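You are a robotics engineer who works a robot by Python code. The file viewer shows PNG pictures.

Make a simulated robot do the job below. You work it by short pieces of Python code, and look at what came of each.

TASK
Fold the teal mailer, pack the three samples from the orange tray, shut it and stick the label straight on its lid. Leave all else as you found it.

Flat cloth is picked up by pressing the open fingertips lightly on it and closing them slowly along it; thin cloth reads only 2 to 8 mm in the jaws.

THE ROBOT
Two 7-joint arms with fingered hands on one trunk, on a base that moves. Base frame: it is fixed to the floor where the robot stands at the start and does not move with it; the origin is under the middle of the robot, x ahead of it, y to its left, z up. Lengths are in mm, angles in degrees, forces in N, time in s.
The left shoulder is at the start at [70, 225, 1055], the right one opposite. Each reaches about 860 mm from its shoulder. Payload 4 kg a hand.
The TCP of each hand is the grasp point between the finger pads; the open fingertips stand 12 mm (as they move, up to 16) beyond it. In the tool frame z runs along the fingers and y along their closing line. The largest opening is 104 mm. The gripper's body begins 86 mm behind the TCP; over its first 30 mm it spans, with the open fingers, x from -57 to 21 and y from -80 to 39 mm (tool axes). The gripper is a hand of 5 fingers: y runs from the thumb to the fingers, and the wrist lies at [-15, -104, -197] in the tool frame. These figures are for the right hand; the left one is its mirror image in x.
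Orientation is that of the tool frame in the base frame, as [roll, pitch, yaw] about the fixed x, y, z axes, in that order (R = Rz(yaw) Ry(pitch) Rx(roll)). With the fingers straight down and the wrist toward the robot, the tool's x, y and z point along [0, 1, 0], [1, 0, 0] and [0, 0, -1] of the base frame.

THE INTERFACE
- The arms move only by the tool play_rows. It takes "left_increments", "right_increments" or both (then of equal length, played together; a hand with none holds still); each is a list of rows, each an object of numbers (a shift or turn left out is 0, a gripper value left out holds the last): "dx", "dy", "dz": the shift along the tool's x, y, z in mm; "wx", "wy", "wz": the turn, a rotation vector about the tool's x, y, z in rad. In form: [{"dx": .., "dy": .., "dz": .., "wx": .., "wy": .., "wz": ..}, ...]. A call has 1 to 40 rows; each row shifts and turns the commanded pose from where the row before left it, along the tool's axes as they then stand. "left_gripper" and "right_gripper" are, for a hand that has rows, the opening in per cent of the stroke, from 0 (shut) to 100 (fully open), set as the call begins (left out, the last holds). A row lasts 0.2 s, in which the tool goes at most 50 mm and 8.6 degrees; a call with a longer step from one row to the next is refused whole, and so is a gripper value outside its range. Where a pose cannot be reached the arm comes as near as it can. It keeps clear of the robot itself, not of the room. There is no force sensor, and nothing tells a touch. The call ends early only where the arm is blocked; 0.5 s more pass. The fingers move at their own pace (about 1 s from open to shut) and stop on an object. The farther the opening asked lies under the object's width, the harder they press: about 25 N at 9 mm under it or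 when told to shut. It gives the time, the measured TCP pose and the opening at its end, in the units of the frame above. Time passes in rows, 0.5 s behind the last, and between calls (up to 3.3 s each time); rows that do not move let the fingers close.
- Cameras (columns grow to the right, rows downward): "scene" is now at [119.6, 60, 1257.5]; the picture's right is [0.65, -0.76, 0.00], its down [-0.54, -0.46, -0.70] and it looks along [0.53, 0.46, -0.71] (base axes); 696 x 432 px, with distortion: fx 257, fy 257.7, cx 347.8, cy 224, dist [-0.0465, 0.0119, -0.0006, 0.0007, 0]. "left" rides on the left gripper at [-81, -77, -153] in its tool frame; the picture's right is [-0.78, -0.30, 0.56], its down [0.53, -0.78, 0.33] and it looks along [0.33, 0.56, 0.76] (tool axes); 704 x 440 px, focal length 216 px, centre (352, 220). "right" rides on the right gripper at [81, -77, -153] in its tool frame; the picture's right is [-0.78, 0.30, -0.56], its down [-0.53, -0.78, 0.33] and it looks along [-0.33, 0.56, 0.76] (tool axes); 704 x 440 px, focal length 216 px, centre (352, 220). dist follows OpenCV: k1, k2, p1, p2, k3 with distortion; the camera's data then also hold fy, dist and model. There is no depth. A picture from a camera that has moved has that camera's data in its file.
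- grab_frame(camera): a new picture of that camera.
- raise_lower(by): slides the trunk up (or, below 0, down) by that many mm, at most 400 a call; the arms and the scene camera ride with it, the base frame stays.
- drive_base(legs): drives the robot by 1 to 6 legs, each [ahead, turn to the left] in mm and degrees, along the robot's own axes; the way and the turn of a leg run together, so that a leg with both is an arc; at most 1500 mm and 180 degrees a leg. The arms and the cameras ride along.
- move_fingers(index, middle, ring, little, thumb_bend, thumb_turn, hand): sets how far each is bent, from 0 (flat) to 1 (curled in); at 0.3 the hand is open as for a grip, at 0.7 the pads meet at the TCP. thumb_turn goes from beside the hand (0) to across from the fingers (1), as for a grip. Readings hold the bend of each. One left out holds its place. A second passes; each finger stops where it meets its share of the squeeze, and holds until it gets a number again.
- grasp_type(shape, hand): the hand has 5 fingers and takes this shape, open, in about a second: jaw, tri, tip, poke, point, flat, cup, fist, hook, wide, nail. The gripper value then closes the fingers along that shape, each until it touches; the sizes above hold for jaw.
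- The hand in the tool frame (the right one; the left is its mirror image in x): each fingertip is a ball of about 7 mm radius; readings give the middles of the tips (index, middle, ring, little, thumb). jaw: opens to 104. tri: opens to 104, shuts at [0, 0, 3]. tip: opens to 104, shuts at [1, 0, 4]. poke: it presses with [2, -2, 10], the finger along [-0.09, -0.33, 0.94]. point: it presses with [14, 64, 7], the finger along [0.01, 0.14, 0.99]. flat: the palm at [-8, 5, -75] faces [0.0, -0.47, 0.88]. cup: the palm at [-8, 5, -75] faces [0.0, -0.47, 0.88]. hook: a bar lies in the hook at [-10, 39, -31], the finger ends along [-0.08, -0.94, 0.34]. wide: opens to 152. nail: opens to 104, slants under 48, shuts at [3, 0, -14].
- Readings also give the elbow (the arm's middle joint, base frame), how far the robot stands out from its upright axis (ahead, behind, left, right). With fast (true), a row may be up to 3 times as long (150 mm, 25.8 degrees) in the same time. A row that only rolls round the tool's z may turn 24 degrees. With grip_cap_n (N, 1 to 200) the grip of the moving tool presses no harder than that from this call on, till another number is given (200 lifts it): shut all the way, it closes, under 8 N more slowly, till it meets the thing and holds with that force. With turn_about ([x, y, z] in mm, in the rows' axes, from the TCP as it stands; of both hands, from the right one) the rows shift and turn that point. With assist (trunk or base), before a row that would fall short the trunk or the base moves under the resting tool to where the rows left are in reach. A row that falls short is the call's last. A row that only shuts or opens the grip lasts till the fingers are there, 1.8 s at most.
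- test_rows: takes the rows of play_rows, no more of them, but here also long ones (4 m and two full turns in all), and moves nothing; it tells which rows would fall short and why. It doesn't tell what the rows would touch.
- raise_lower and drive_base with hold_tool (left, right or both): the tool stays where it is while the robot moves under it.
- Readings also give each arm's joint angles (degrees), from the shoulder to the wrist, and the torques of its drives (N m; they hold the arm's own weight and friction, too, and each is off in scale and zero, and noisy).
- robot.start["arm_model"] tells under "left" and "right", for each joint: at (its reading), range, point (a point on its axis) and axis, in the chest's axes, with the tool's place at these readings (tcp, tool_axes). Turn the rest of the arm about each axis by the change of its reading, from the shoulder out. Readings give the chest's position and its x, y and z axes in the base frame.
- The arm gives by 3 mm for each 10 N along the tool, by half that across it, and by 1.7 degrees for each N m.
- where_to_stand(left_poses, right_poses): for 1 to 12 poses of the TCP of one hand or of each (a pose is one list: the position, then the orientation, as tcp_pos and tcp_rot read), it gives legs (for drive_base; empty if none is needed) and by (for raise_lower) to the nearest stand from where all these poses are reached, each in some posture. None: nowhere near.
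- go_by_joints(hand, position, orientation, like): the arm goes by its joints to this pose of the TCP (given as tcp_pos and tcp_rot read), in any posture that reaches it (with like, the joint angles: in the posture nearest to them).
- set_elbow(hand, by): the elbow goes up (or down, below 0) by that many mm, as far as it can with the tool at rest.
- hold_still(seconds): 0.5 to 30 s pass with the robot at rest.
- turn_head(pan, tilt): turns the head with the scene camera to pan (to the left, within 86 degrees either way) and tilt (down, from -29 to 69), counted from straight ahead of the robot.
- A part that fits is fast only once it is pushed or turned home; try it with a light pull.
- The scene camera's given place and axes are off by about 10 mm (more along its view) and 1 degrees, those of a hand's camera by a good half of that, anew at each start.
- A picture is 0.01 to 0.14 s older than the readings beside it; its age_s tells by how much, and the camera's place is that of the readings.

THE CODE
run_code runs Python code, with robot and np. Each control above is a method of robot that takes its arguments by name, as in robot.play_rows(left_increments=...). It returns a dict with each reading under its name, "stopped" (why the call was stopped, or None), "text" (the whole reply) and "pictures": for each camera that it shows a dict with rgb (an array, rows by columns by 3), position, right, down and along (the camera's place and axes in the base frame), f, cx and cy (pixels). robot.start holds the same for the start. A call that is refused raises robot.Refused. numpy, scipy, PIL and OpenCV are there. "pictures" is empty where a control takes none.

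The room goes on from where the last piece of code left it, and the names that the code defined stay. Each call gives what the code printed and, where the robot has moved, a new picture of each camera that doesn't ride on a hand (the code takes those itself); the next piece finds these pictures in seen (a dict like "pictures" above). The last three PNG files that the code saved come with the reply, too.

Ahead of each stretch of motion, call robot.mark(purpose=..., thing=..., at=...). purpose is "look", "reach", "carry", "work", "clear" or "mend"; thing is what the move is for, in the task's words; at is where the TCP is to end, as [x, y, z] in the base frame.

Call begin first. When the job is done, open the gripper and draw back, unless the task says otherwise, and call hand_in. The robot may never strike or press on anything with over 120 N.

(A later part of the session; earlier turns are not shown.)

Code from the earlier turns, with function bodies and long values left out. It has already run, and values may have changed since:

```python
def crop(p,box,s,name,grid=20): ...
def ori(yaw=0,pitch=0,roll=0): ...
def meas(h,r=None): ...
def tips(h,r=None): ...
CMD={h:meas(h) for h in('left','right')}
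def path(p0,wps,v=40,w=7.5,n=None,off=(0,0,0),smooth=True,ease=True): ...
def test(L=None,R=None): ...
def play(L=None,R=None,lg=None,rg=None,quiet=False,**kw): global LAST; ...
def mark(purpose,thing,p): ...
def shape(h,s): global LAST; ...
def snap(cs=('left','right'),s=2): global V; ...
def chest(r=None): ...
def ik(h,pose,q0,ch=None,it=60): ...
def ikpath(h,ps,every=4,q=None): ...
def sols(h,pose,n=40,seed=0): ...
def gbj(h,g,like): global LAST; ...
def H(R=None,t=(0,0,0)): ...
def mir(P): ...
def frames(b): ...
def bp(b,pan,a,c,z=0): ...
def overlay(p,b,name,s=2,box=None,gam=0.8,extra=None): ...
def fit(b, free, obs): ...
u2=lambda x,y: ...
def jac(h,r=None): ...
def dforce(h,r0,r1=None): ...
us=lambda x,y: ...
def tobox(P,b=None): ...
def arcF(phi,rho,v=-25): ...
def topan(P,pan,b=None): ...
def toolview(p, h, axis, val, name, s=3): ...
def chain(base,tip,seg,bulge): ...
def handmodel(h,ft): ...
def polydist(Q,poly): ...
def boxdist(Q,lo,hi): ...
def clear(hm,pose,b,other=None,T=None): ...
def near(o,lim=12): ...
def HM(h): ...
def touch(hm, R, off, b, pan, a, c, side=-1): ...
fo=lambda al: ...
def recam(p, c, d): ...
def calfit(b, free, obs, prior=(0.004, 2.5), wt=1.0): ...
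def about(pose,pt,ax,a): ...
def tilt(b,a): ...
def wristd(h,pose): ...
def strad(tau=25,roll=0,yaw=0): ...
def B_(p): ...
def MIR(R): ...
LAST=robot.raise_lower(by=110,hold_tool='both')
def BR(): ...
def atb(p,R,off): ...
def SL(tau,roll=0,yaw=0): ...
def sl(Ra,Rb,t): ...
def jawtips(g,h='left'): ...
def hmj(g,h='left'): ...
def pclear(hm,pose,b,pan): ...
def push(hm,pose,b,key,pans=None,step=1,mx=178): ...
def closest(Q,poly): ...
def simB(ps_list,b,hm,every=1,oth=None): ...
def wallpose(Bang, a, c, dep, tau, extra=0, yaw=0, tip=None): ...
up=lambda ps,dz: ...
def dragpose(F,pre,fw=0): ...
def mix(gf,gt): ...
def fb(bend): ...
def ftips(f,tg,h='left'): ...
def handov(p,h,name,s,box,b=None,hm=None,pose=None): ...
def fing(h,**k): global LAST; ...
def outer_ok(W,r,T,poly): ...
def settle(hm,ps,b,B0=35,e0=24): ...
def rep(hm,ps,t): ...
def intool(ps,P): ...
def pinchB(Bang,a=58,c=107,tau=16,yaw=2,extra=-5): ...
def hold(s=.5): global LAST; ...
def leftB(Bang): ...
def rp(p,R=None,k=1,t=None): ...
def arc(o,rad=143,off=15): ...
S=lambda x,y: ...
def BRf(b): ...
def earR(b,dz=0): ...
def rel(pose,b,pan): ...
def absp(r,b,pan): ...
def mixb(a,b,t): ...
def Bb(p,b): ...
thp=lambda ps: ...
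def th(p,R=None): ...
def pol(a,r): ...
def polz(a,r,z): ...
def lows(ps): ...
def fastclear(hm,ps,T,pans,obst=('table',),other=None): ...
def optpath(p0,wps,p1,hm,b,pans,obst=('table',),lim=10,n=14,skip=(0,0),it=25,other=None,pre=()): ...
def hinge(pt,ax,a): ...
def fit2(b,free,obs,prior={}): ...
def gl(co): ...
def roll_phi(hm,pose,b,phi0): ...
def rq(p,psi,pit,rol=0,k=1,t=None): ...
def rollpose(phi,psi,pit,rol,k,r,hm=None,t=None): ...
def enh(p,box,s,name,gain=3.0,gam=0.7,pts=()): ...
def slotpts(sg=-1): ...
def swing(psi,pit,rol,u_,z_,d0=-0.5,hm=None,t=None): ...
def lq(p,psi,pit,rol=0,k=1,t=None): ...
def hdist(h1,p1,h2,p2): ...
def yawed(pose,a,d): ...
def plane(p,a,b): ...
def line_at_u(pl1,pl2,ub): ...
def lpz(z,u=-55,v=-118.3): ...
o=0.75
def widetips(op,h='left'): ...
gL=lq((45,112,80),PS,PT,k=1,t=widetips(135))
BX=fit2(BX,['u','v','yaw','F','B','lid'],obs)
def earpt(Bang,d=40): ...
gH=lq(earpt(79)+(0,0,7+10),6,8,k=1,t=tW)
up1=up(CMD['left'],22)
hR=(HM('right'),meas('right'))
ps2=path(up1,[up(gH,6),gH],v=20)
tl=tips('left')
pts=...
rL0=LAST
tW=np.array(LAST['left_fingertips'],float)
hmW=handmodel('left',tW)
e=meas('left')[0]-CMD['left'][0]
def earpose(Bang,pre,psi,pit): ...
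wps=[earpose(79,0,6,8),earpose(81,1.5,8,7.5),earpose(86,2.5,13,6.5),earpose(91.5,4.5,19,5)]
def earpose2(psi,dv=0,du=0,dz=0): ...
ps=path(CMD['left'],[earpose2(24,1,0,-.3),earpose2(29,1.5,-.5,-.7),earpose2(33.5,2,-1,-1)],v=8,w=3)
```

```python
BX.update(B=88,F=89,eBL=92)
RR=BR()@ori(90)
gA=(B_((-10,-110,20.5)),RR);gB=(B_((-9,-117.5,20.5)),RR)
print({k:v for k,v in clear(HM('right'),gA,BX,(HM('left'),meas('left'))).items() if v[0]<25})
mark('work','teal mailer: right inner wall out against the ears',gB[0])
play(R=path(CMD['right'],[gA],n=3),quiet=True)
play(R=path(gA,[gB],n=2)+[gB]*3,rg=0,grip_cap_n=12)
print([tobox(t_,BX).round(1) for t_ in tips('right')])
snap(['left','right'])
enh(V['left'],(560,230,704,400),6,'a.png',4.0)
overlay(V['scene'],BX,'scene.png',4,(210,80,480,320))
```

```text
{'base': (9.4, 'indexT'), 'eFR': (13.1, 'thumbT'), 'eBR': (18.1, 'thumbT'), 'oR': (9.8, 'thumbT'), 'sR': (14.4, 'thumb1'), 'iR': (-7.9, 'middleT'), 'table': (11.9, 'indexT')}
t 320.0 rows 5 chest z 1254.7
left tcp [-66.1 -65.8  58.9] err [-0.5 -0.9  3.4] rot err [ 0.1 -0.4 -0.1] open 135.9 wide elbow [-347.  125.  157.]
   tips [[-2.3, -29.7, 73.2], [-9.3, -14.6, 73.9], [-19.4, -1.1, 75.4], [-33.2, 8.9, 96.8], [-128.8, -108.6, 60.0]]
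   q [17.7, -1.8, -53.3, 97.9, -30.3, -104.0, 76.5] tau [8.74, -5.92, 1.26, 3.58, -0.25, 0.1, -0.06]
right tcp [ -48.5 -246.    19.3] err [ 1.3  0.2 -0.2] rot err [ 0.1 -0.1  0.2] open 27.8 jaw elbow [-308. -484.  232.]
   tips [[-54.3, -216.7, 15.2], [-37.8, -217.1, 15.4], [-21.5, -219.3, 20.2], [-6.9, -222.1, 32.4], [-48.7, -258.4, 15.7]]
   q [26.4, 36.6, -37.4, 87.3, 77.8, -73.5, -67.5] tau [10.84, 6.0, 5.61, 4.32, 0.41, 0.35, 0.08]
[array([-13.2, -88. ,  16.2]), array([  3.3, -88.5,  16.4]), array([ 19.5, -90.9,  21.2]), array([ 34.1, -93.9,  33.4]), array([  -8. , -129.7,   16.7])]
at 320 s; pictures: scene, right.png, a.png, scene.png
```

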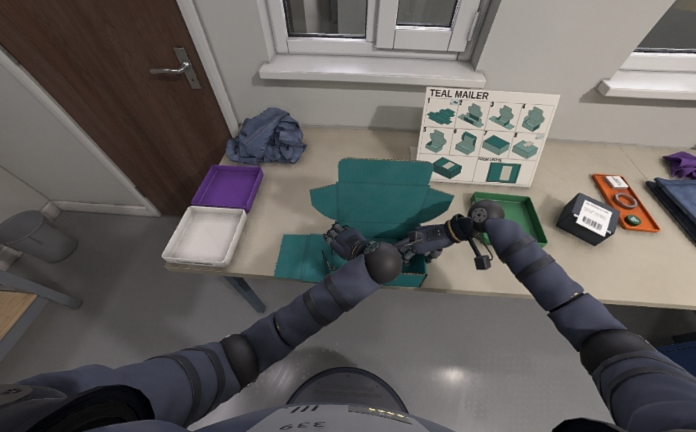

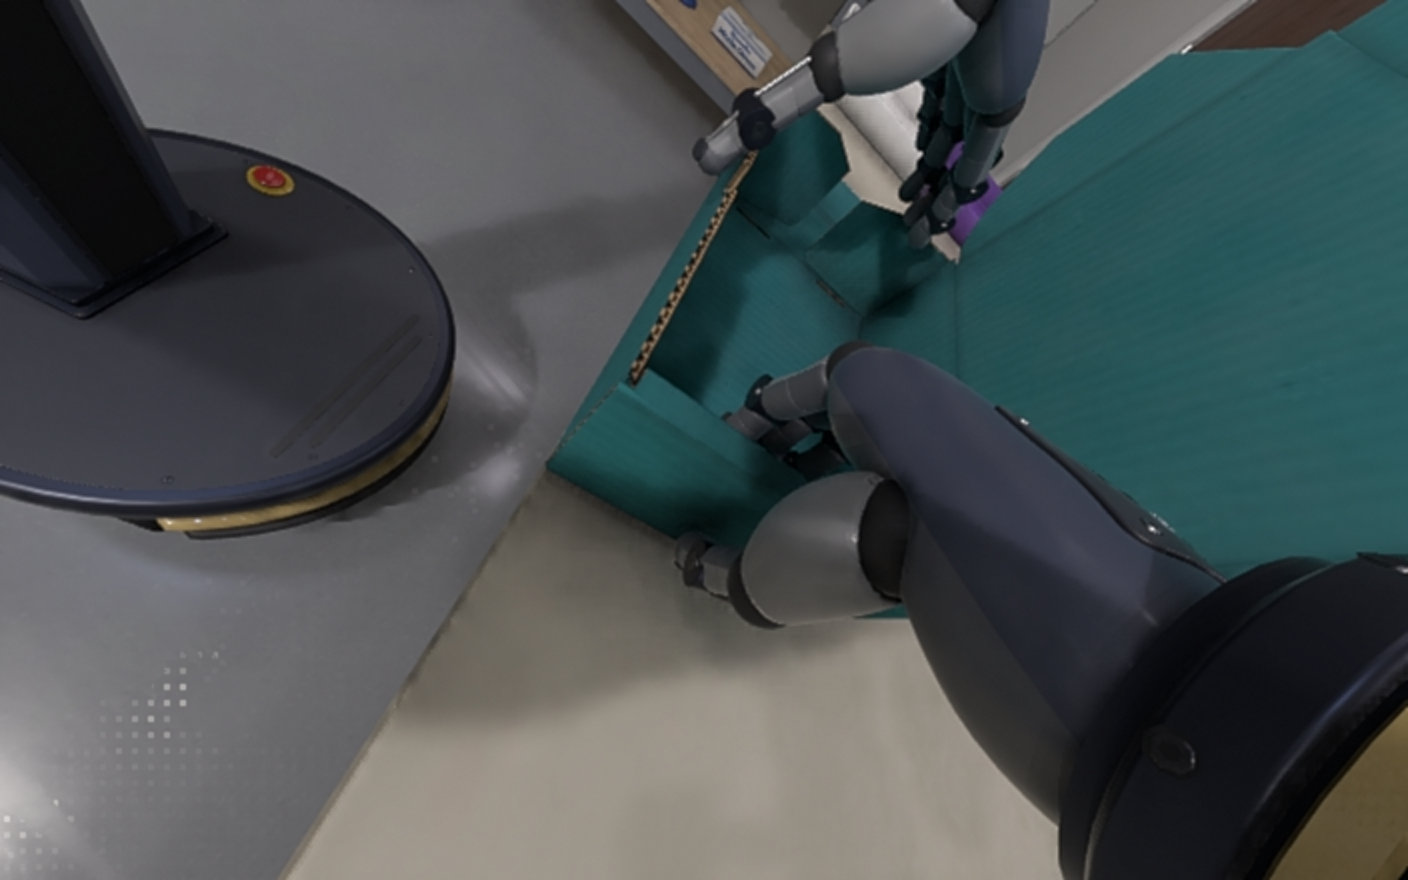

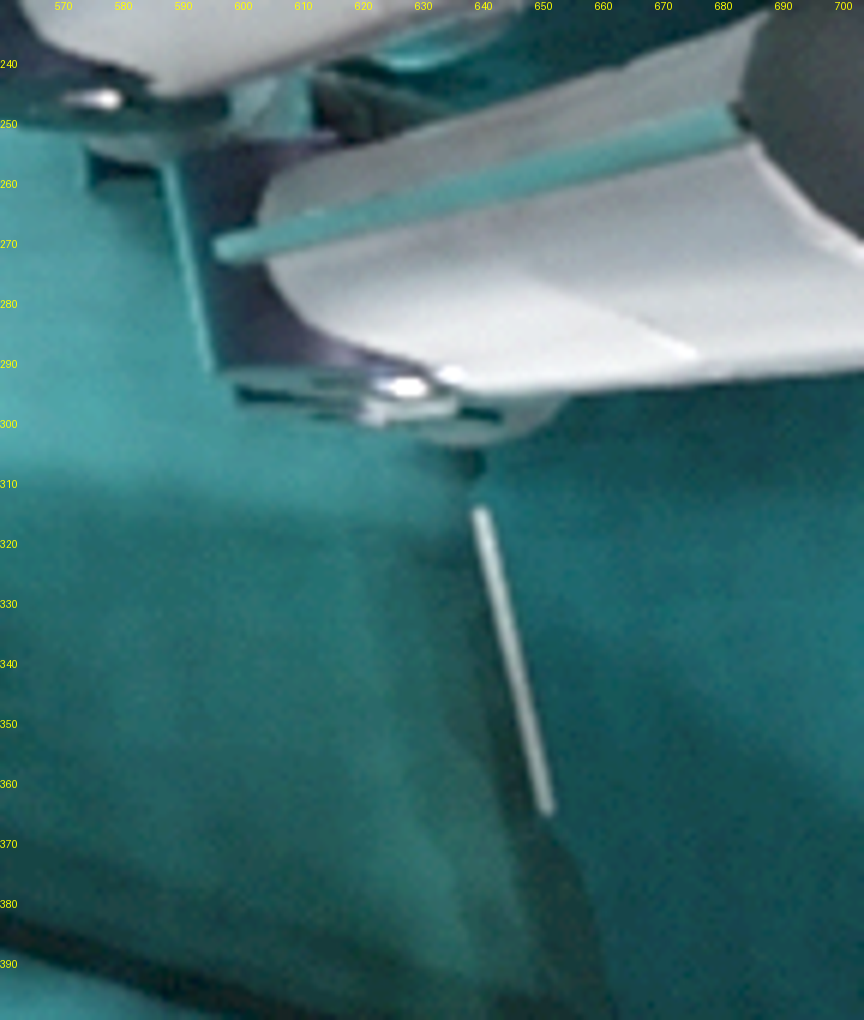

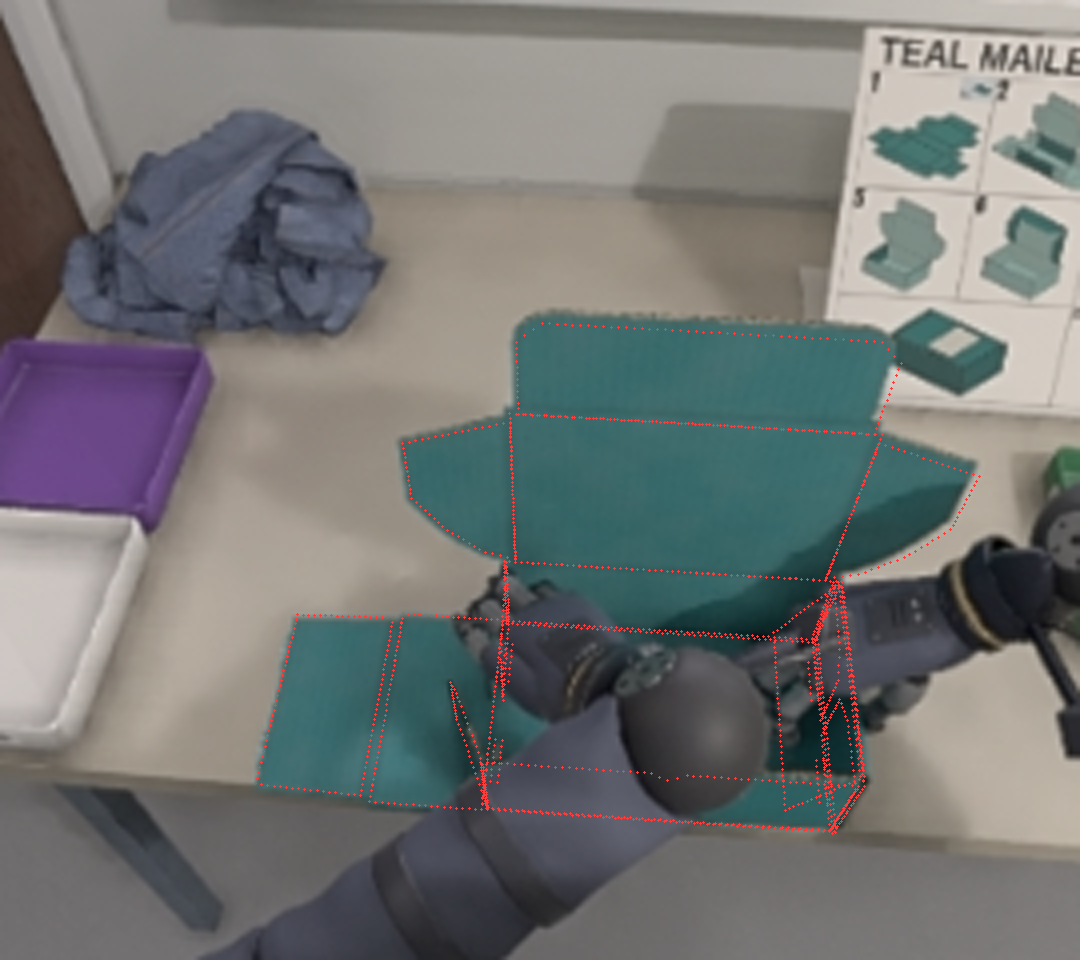

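```python
play(R=[gB]*3,rg=0,grip_cap_n=18)
print([tobox(t_,BX).round(1) for t_ in tips('right')],LAST['right_bend'])
snap(['left','right'])
enh(V['left'],(560,230,704,400),6,'a.png',4.0)
```

```text
t 321.1 rows 3 chest z 1254.7
left tcp [-66.4 -65.3  58.9] err [-0.8 -0.4  3.4] rot err [ 0.3 -0.8 -0.1] open 131.7 wide elbow [-347.  125.  157.]
   tips [[-5.3, -31.3, 70.1], [-8.9, -13.4, 72.5], [-26.6, -6.5, 68.6], [-41.8, 2.6, 86.5], [-129.1, -106.7, 59.7]]
   q [17.7, -1.8, -53.5, 98.1, -30.5, -104.1, 76.5] tau [7.96, -5.69, 0.73, 2.23, 0.13, -0.01, 0.06]
right tcp [ -48.7 -247.5   20.4] err [ 1.  -1.4  0.9] rot err [ 0.1 -0.1  0.1] open 18.7 jaw elbow [-313. -488.  233.]
   tips [[-55.0, -227.6, 17.4], [-37.9, -226.0, 17.0], [-22.6, -225.2, 20.4], [-5.9, -223.9, 33.1], [-48.8, -247.2, 20.3]]
   q [26.3, 36.7, -37.4, 87.4, 77.8, -73.4, -67.5] tau [11.23, 3.48, 5.34, 5.15, 1.0, 0.53, 0.09]
[array([-14. , -98.9,  18.4]), array([  3.1, -97.4,  18. ]), array([ 18.4, -96.8,  21.4]), array([ 35.1, -95.7,  34.1]), array([  -8.1, -118.5,   21.3])] [0.61, 0.6, 0.6, 0.59, 0.74, 1.0]
at 321 s; pictures: scene, left.png, right.png, a.png
```

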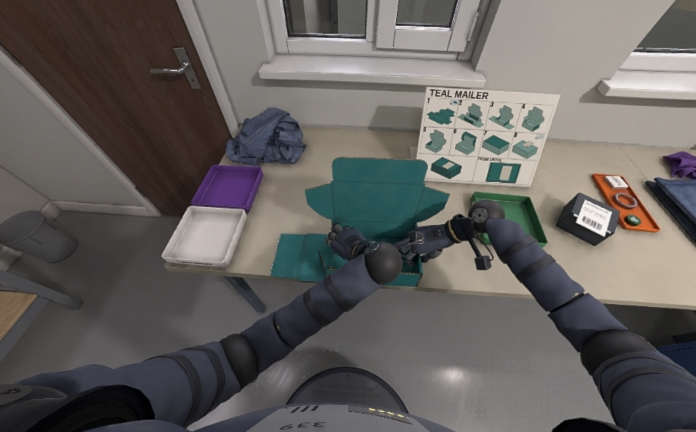

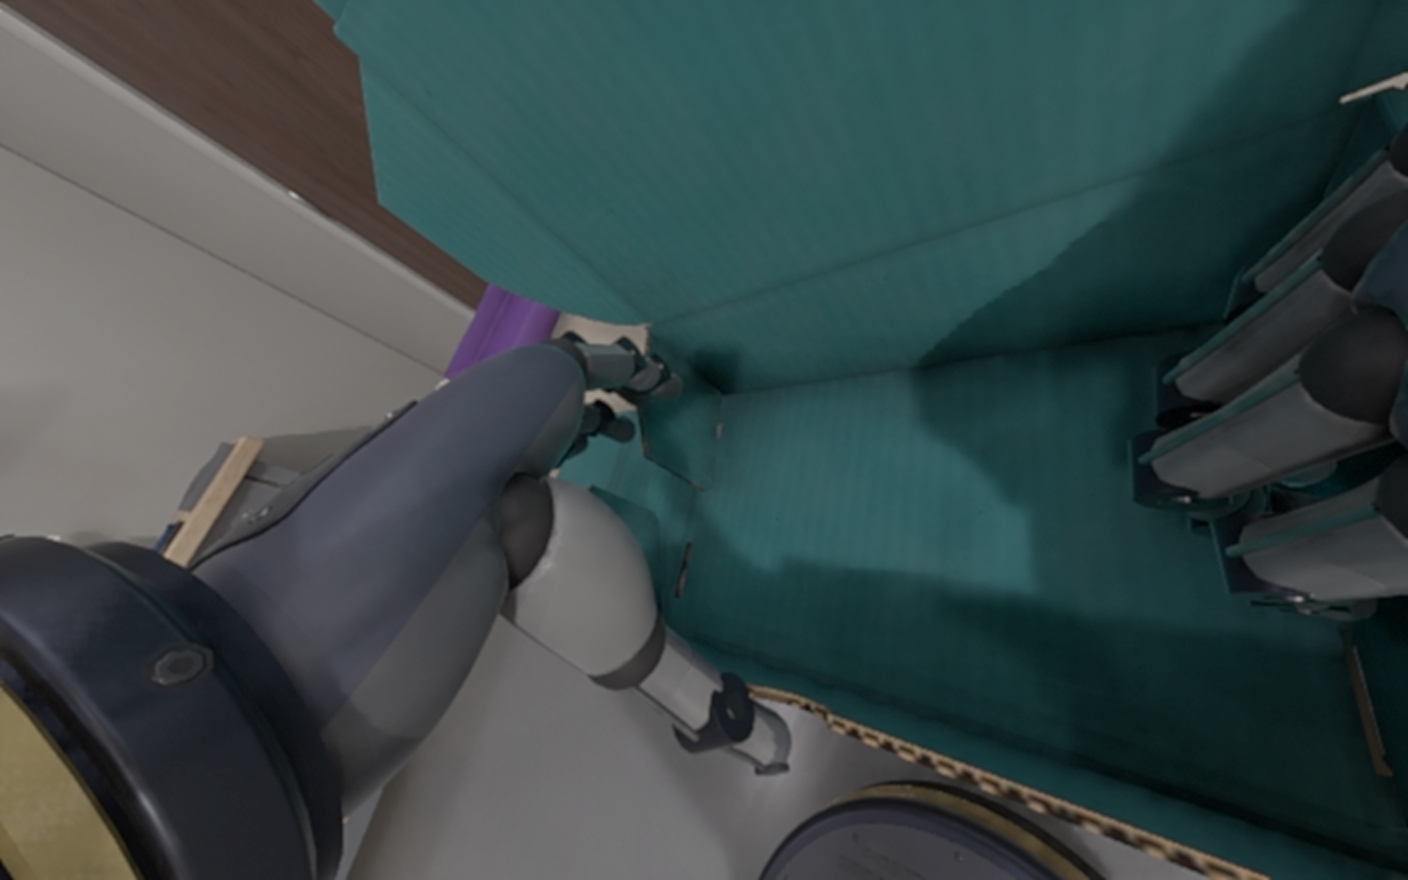

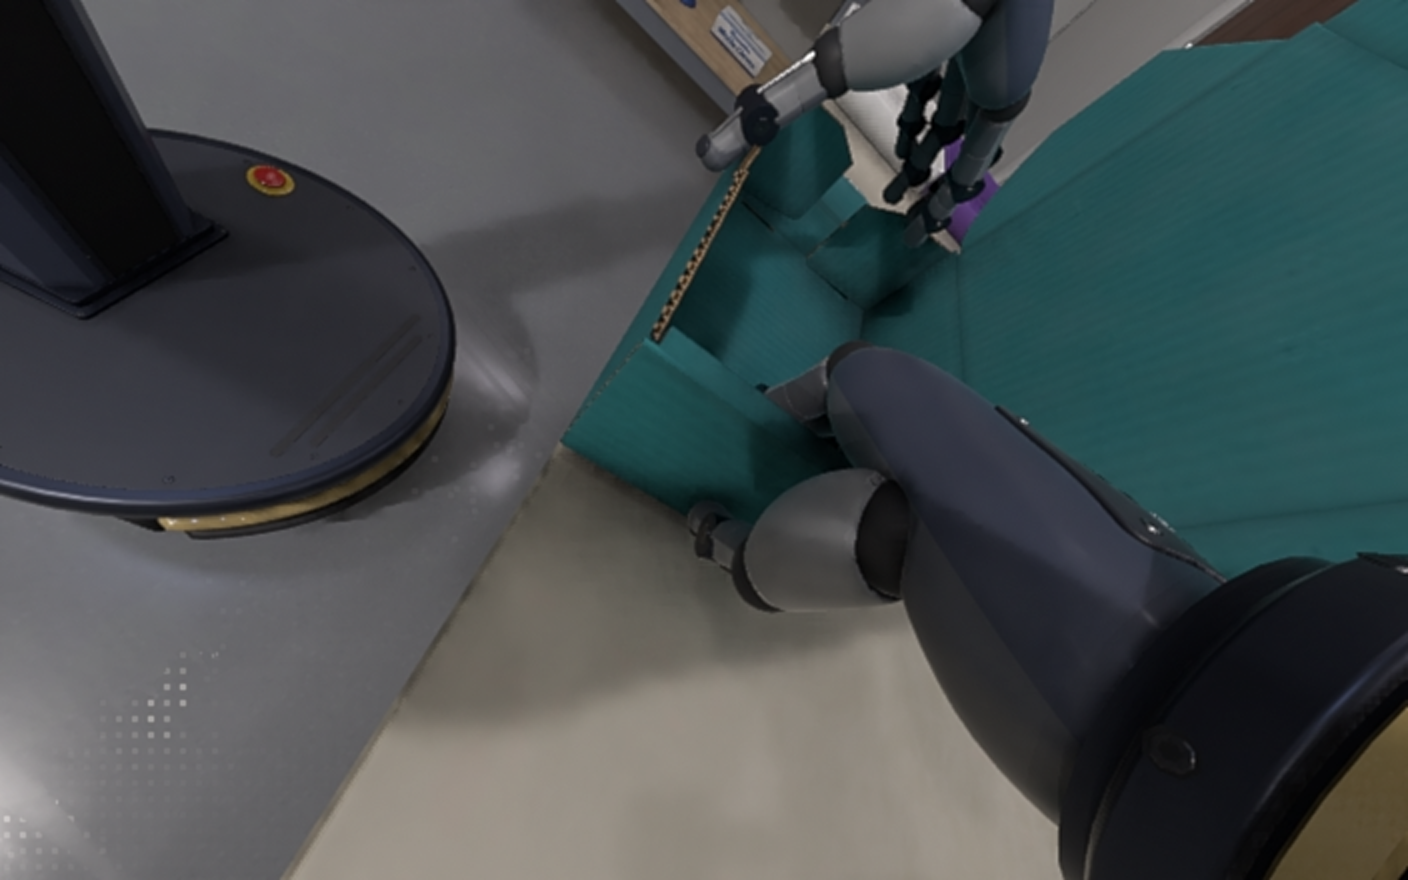

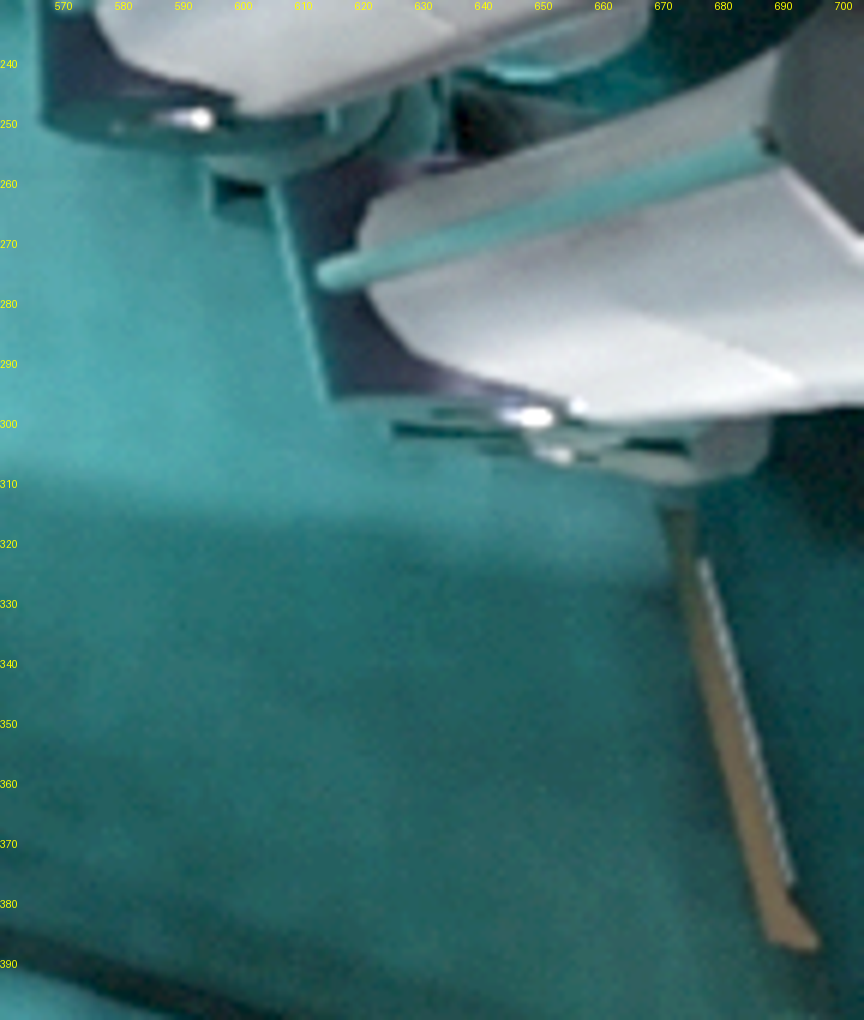

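```python
sc=V['scene'];L_=V['left'];R_=V['right']
crop(sc,(260,145,460,300),6,'c.png')
enh(R_,(270,150,400,240),8,'b.png',1.3)
Vsq=V
```

```text
at 321 s; pictures: c.png, b.png
```

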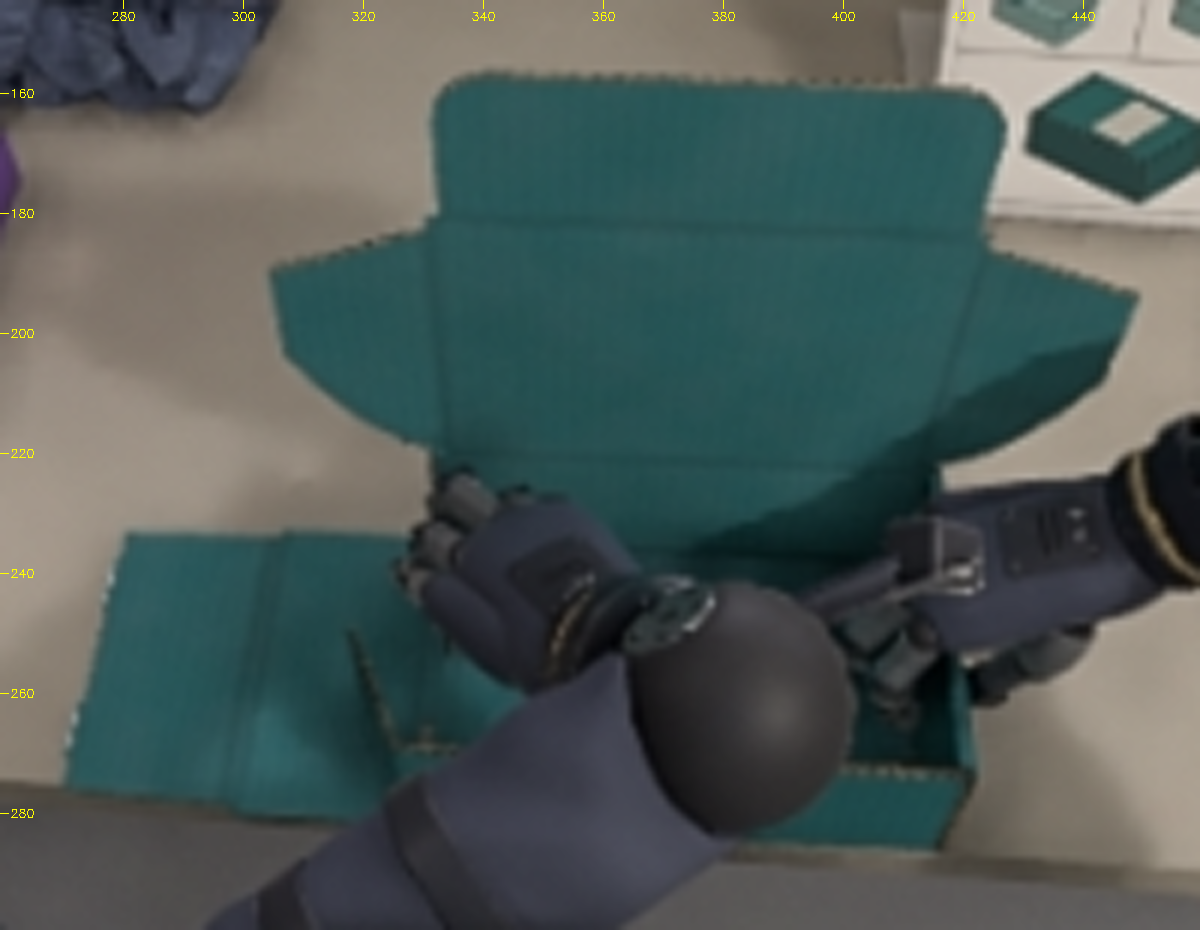

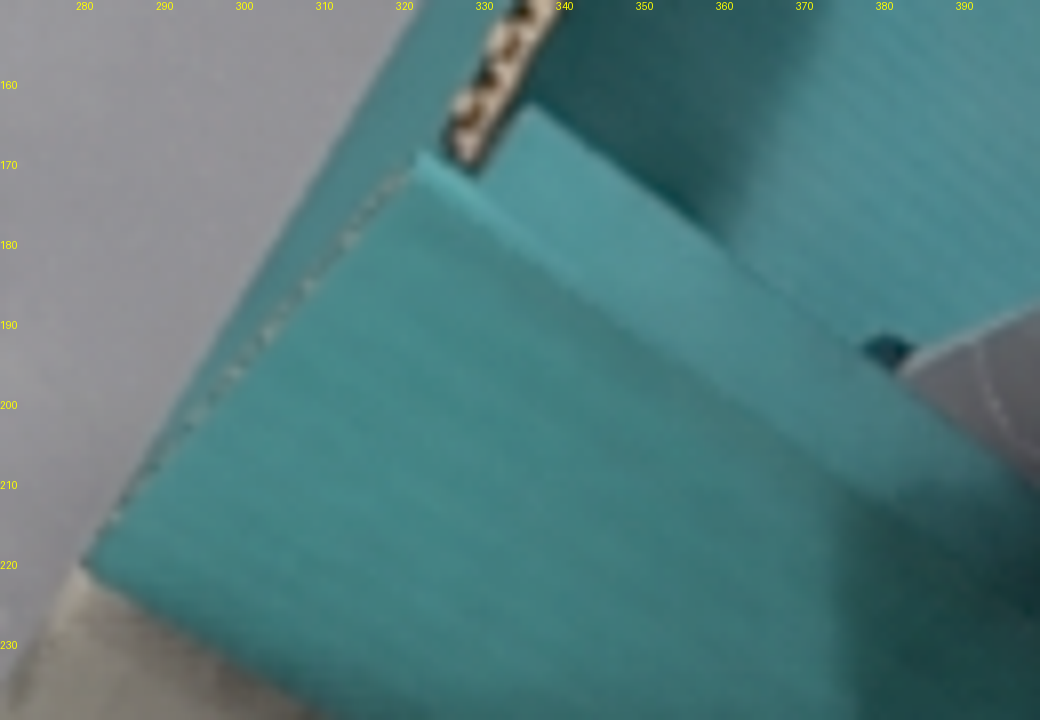

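```python
obs=[(sc,'iL',70,278,0,(280.5+o,233.3)),(sc,'iL',-70,278,0,(270+o,276)),(sc,'oL',77,197,0,(307+o,233)),(sc,'oL',-77,197,0,(298.5+o,280.3)),
(sc,'lid',302,109,0,(330.5+o,180.5)),(sc,'lid',302,-109,0,(424+o,184)),(sc,'dL',271,176,0,(304.5+o,189.5)),(sc,'dR',271,-176,0,(449.5+o,193.5)),(sc,'base',-78,-121,-2,(416.5+o,286)),(sc,'F',-152,-117,-1.5,(420.5+o,273))]
b1=fit2(BX,['u','v','yaw','F','B','lid','roll'],obs)
obs2=[(R_,'F',-152,-117,-1.5,(326.5,169.5)),(R_,'oR',-77,-197,-3,(321.5,169)),(R_,'oR',-77,-120,-3,(280,220)),(R_,'sR',-73,-204,-3,(336,162))]
b2=fit2(b1,['u','v','F','oR','sR'],obs2)
overlay(sc,b1,'scene.png',4,(210,80,480,320))
```

```text
{'u': -38.2, 'v': -121.3, 'yaw': 1.5, 'F': 90.9, 'B': 88.8, 'lid': -0.9, 'roll': -0.9} res [0.7 0.7 0.2 0.7 0.9 0.3 0.7 1.5 1.  0.2]
{'u': -41.0, 'v': -118.4, 'F': 91.5, 'oR': 91.1, 'sR': 37.0} res [0.5 0.4 0.9 0.1]
at 321 s; pictures: scene.png
```

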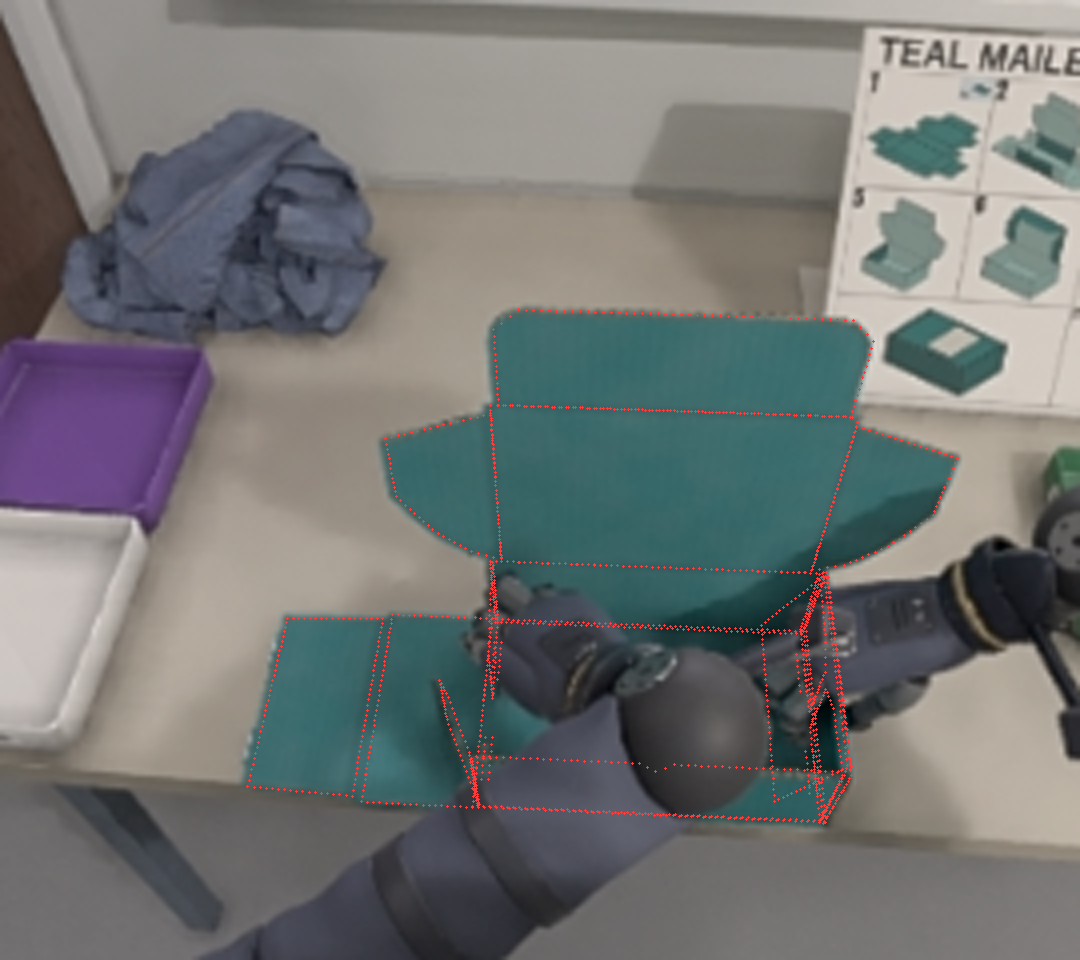

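```python
BX=dict(b1);BX.update(u=-39.5,v=-120.3,roll=0,B=88,lid=0.5,oR=90,sR=70,iR=110,F=90.5)
tp=np.array([[-2,0.8,3.4],[9.5,-3.0,-41.5],[24.9,-6.9,-49.3],[38.1,-8.5,-56.4],[-11.1,0.4,-36.6]]);hp=handmodel('left',tp)
g1=yawed(CMD['left'],-10,(-3,-4,45))
hov=lq((-56,-112.5,101),-15,28,k=0,t=tp)
mid=(B_((-58,-40,116)),sl(g1[1],hov[1],.6))
hR=(HM('right'),meas('right'))
ps1=path(CMD['left'],[g1],v=22);ps=path(g1,[mid,hov],v=40)
for p in ps1: print({k:v for k,v in clear(HM('left'),p,BX,hR).items() if v[0]<15})
for p in ps+[up(hov,-20)]: print(tobox(p[0],BX).round(),{k:v for k,v in clear(hp,p,BX,hR).items() if v[0]<22})
test(L=ps1+ps+[up(hov,-40)])
```

```text
{'F': (5.4, 'thumb3'), 'eBL': (1.1, 'ringT')}
{'F': (10.4, 'thumbT'), 'eBL': (13.9, 'ringT')}
{}
{}
[-35.  38. 107.] {}
[-47.  13. 112.] {}
[-55. -13. 115.] {}
[-58. -40. 116.] {}
[-59. -68. 114.] {}
[-58. -98. 107.] {'sR': (21.0, 'indexT'), 'iR': (21.0, 'indexT'), 'hand': (19.4, 'indexT/palm')}
[ -58. -110.  104.] {'oR': (18.1, 'indexT'), 'sR': (14.6, 'indexT'), 'iR': (14.6, 'indexT'), 'hand': (19.7, 'index3/palm')}
[ -58. -110.   84.] {'F': (12.5, 'indexT'), 'eFR': (2.8, 'indexT'), 'oR': (0.8, 'indexT'), 'sR': (-5.3, 'indexT'), 'iR': (-5.3, 'indexT'), 'hand': (8.7, 'middle1/palm')}
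12 rows: every row is in reach
left fingertips at the last pose, as now bent (base frame): [[614.0, 122.0, 887.0], [619.0, 139.0, 893.0], [609.0, 155.0, 885.0], [595.0, 169.0, 899.0], [484.0, 122.0, 823.0]]
at 321 s; pictures: scene
```

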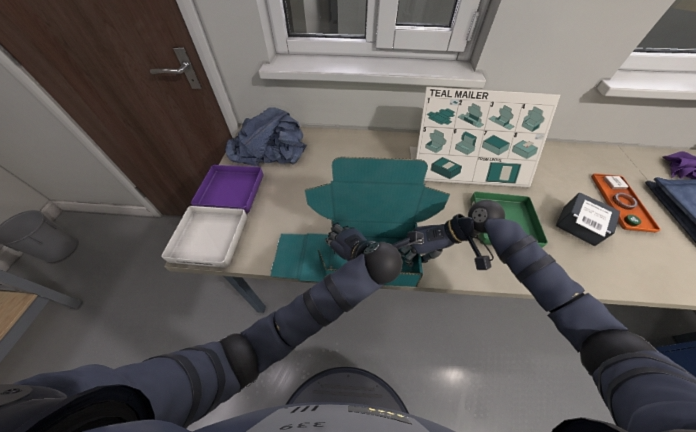

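```python
mark('reach','teal mailer: top of the right double wall',hov[0])
gR=(CMD['right'][0]+np.array([0,0,-4.]),CMD['right'][1])
play(L=ps1,quiet=True)
shape('left','poke')
play(L=ps,R=path(CMD['right'],[gR],n=3))
rL1=LAST
tl=tips('left');print(tobox(tl[0],BX).round(1),[tobox(t_,BX).round(1) for t_ in tips('right')])
snap(['left','right'])
pts=[(tl[0],'red'),(tl[0]*(1,1,0)+(0,0,77),'yellow'),(B_((-76,-120,77)),'white'),(B_((-76,-111,77)),'white'),(B_((-76,-120,0)),'white')]
enh(V['left'],(320,210,450,340),7,'a.png',1.3,pts=pts)
enh(V['right'],(270,100,430,260),6,'b.png',1.3,pts=pts)
overlay(V['scene'],BX,'scene.png',4,(210,80,480,320))
```

```text
left poke [[-1.6, 1.5, 4.5], [8.9, -2.3, -44.8], [24.9, -7.1, -50.4], [38.7, -8.2, -55.6], [-11.0, -0.6, -36.3]] [0.7, 0.92, 0.93, 0.92, 1.0, 0.93] 0.2
t 325.8 rows 7 chest z 1255.8
left tcp [ -95.5 -232.9  104.6] err [-1.2 -1.2  2. ] rot err [ 0.1  0.1 -0.1] open 0.2 poke elbow [-320.  126.  169.]
   tips [[-94.9, -235.4, 101.9], [-117.6, -218.7, 144.1], [-120.6, -201.0, 150.0], [-121.1, -189.1, 155.5], [-118.3, -234.1, 138.7]]
   q [24.5, -0.8, -78.5, 99.6, -35.4, -77.9, 67.8] tau [9.28, -8.06, 2.69, 4.25, -0.96, 0.67, 0.03]
right tcp [ -49.3 -246.1   16.7] err [0.4 0.1 1.2] rot err [0.1 0.  0.2] open 13.1 jaw elbow [-315. -487.  231.]
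   tips [[-55.8, -227.1, 13.8], [-38.9, -227.5, 14.9], [-22.6, -226.3, 17.6], [-7.9, -225.4, 29.6], [-50.1, -246.3, 15.8]]
   q [26.2, 36.4, -37.5, 86.9, 77.7, -73.1, -67.9] tau [10.09, 4.66, 5.01, 3.77, 0.46, 0.48, 0.02]
[ -58.4 -113.6  102.9] [array([ -19.1, -106.3,   14.8]), array([  -2.2, -107.1,   15.9]), array([  14.1, -106.4,   18.6]), array([  28.8, -105.9,   30.6]), array([ -13.9, -125.7,   16.8])]
at 326 s; pictures: scene, a.png, b.png, scene.png
```

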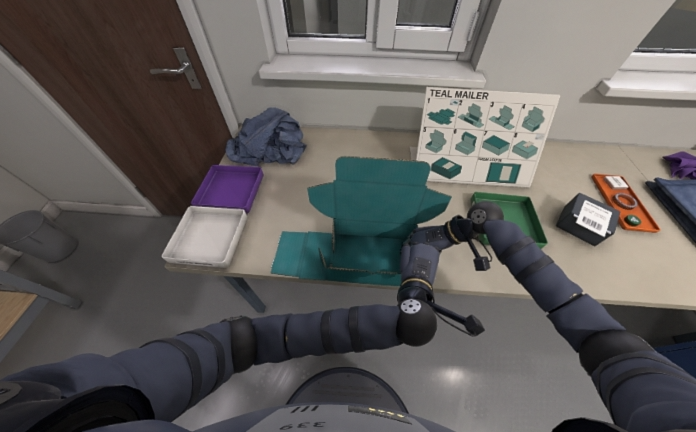

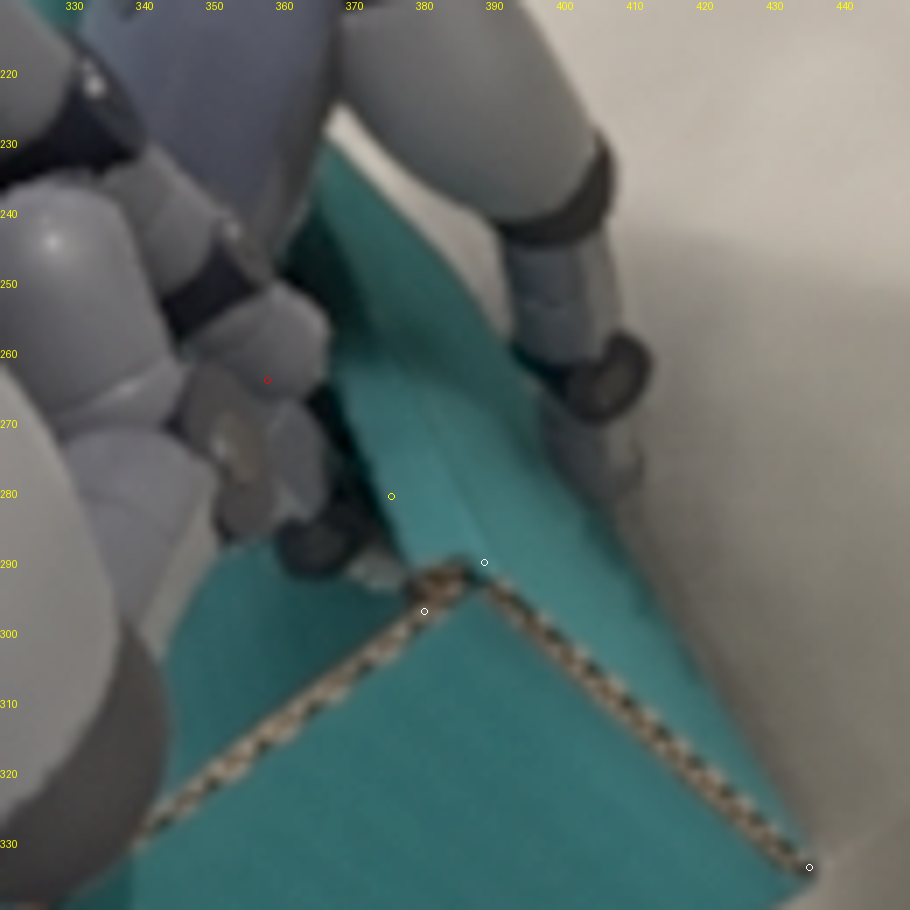

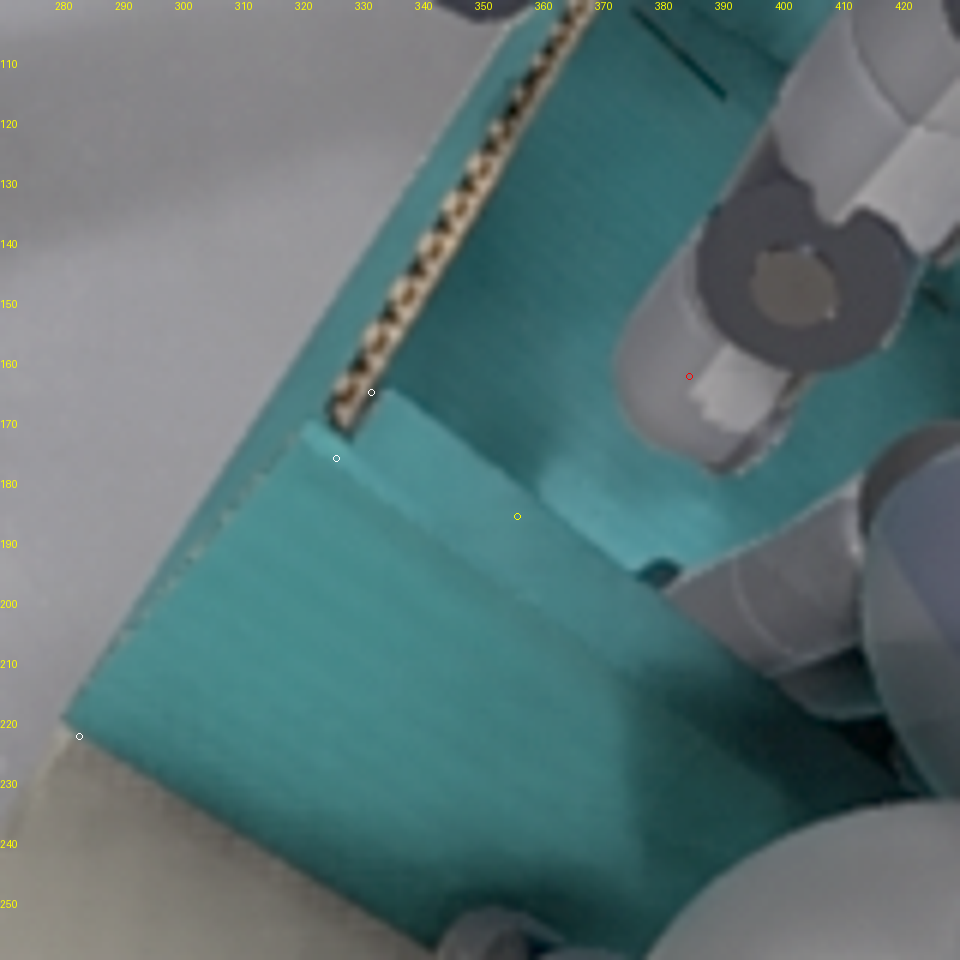

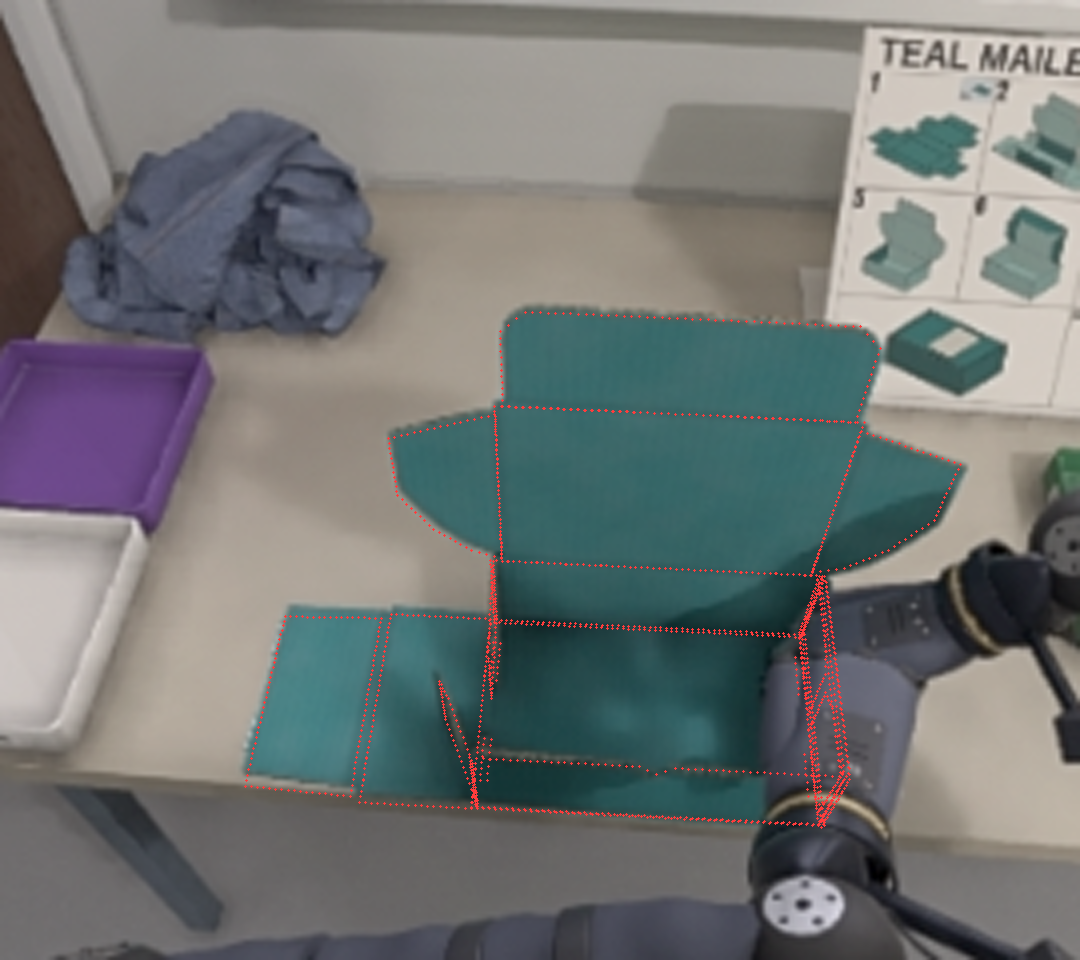

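```python
tp=np.array(LAST['left_fingertips'],float)
e=meas('left')[0]-CMD['left'][0]
def lpz(z,u=-57,v=-112):
    g=lq((u,v,z),-15,28,k=0,t=tp);return (g[0]-e,g[1])
def rep():
    print('tip',tobox(tips('left')[0],BX).round(1),'tcp',tobox(meas('left')[0],BX).round(1),'R',[tobox(t_,BX).round(1) for t_ in tips('right')],LAST['right_opening']);dforce('left',rL1)
mark('work','teal mailer: press the right wall top down',lpz(73)[0])
play(L=path(CMD['left'],[lpz(88),lpz(83.5),lpz(73,-56,-111)],v=6),quiet=True);rep()
snap(['left','right']);enh(V['left'],(320,210,450,340),7,'a.png',1.3)
play(R=[CMD['right']]*3,rg=0,grip_cap_n=5,quiet=True);rep()
snap(['left','right']);enh(V['left'],(320,210,450,340),7,'b.png',1.3)
overlay(V['scene'],BX,'scene.png',4,(210,80,480,320))
```

```text
tip [ -57.5 -112.4   81.9] tcp [ -58.3 -109.6   84.2] R [array([ -19.7, -105.9,   13.9]), array([  -3.4, -106.5,   15.3]), array([  12.9, -105.9,   18. ]), array([  27.5, -105.4,   30.1]), array([ -14.4, -126.4,   16. ])] 13.2
left dF on hand [ 1.9 -3.9 13.2] dtau [-4.79  7.14 -1.91 -4.54  2.44 -1.56 -0.4 ]
tip [ -57.7 -112.4   81.7] tcp [ -58.6 -109.7   84. ] R [array([ -19.9, -105.8,   13.7]), array([  -4. , -104.3,   14.1]), array([  12.8, -106. ,   18.1]), array([  28.4, -106.6,   30.4]), array([ -14.5, -127.2,   15. ])] 12.5
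left dF on hand [ 1.4 -3.8 11.3] dtau [-4.17  6.01 -1.45 -4.27  1.98 -1.49 -0.32]
at 329 s; pictures: scene, right.png, b.png, scene.png
```

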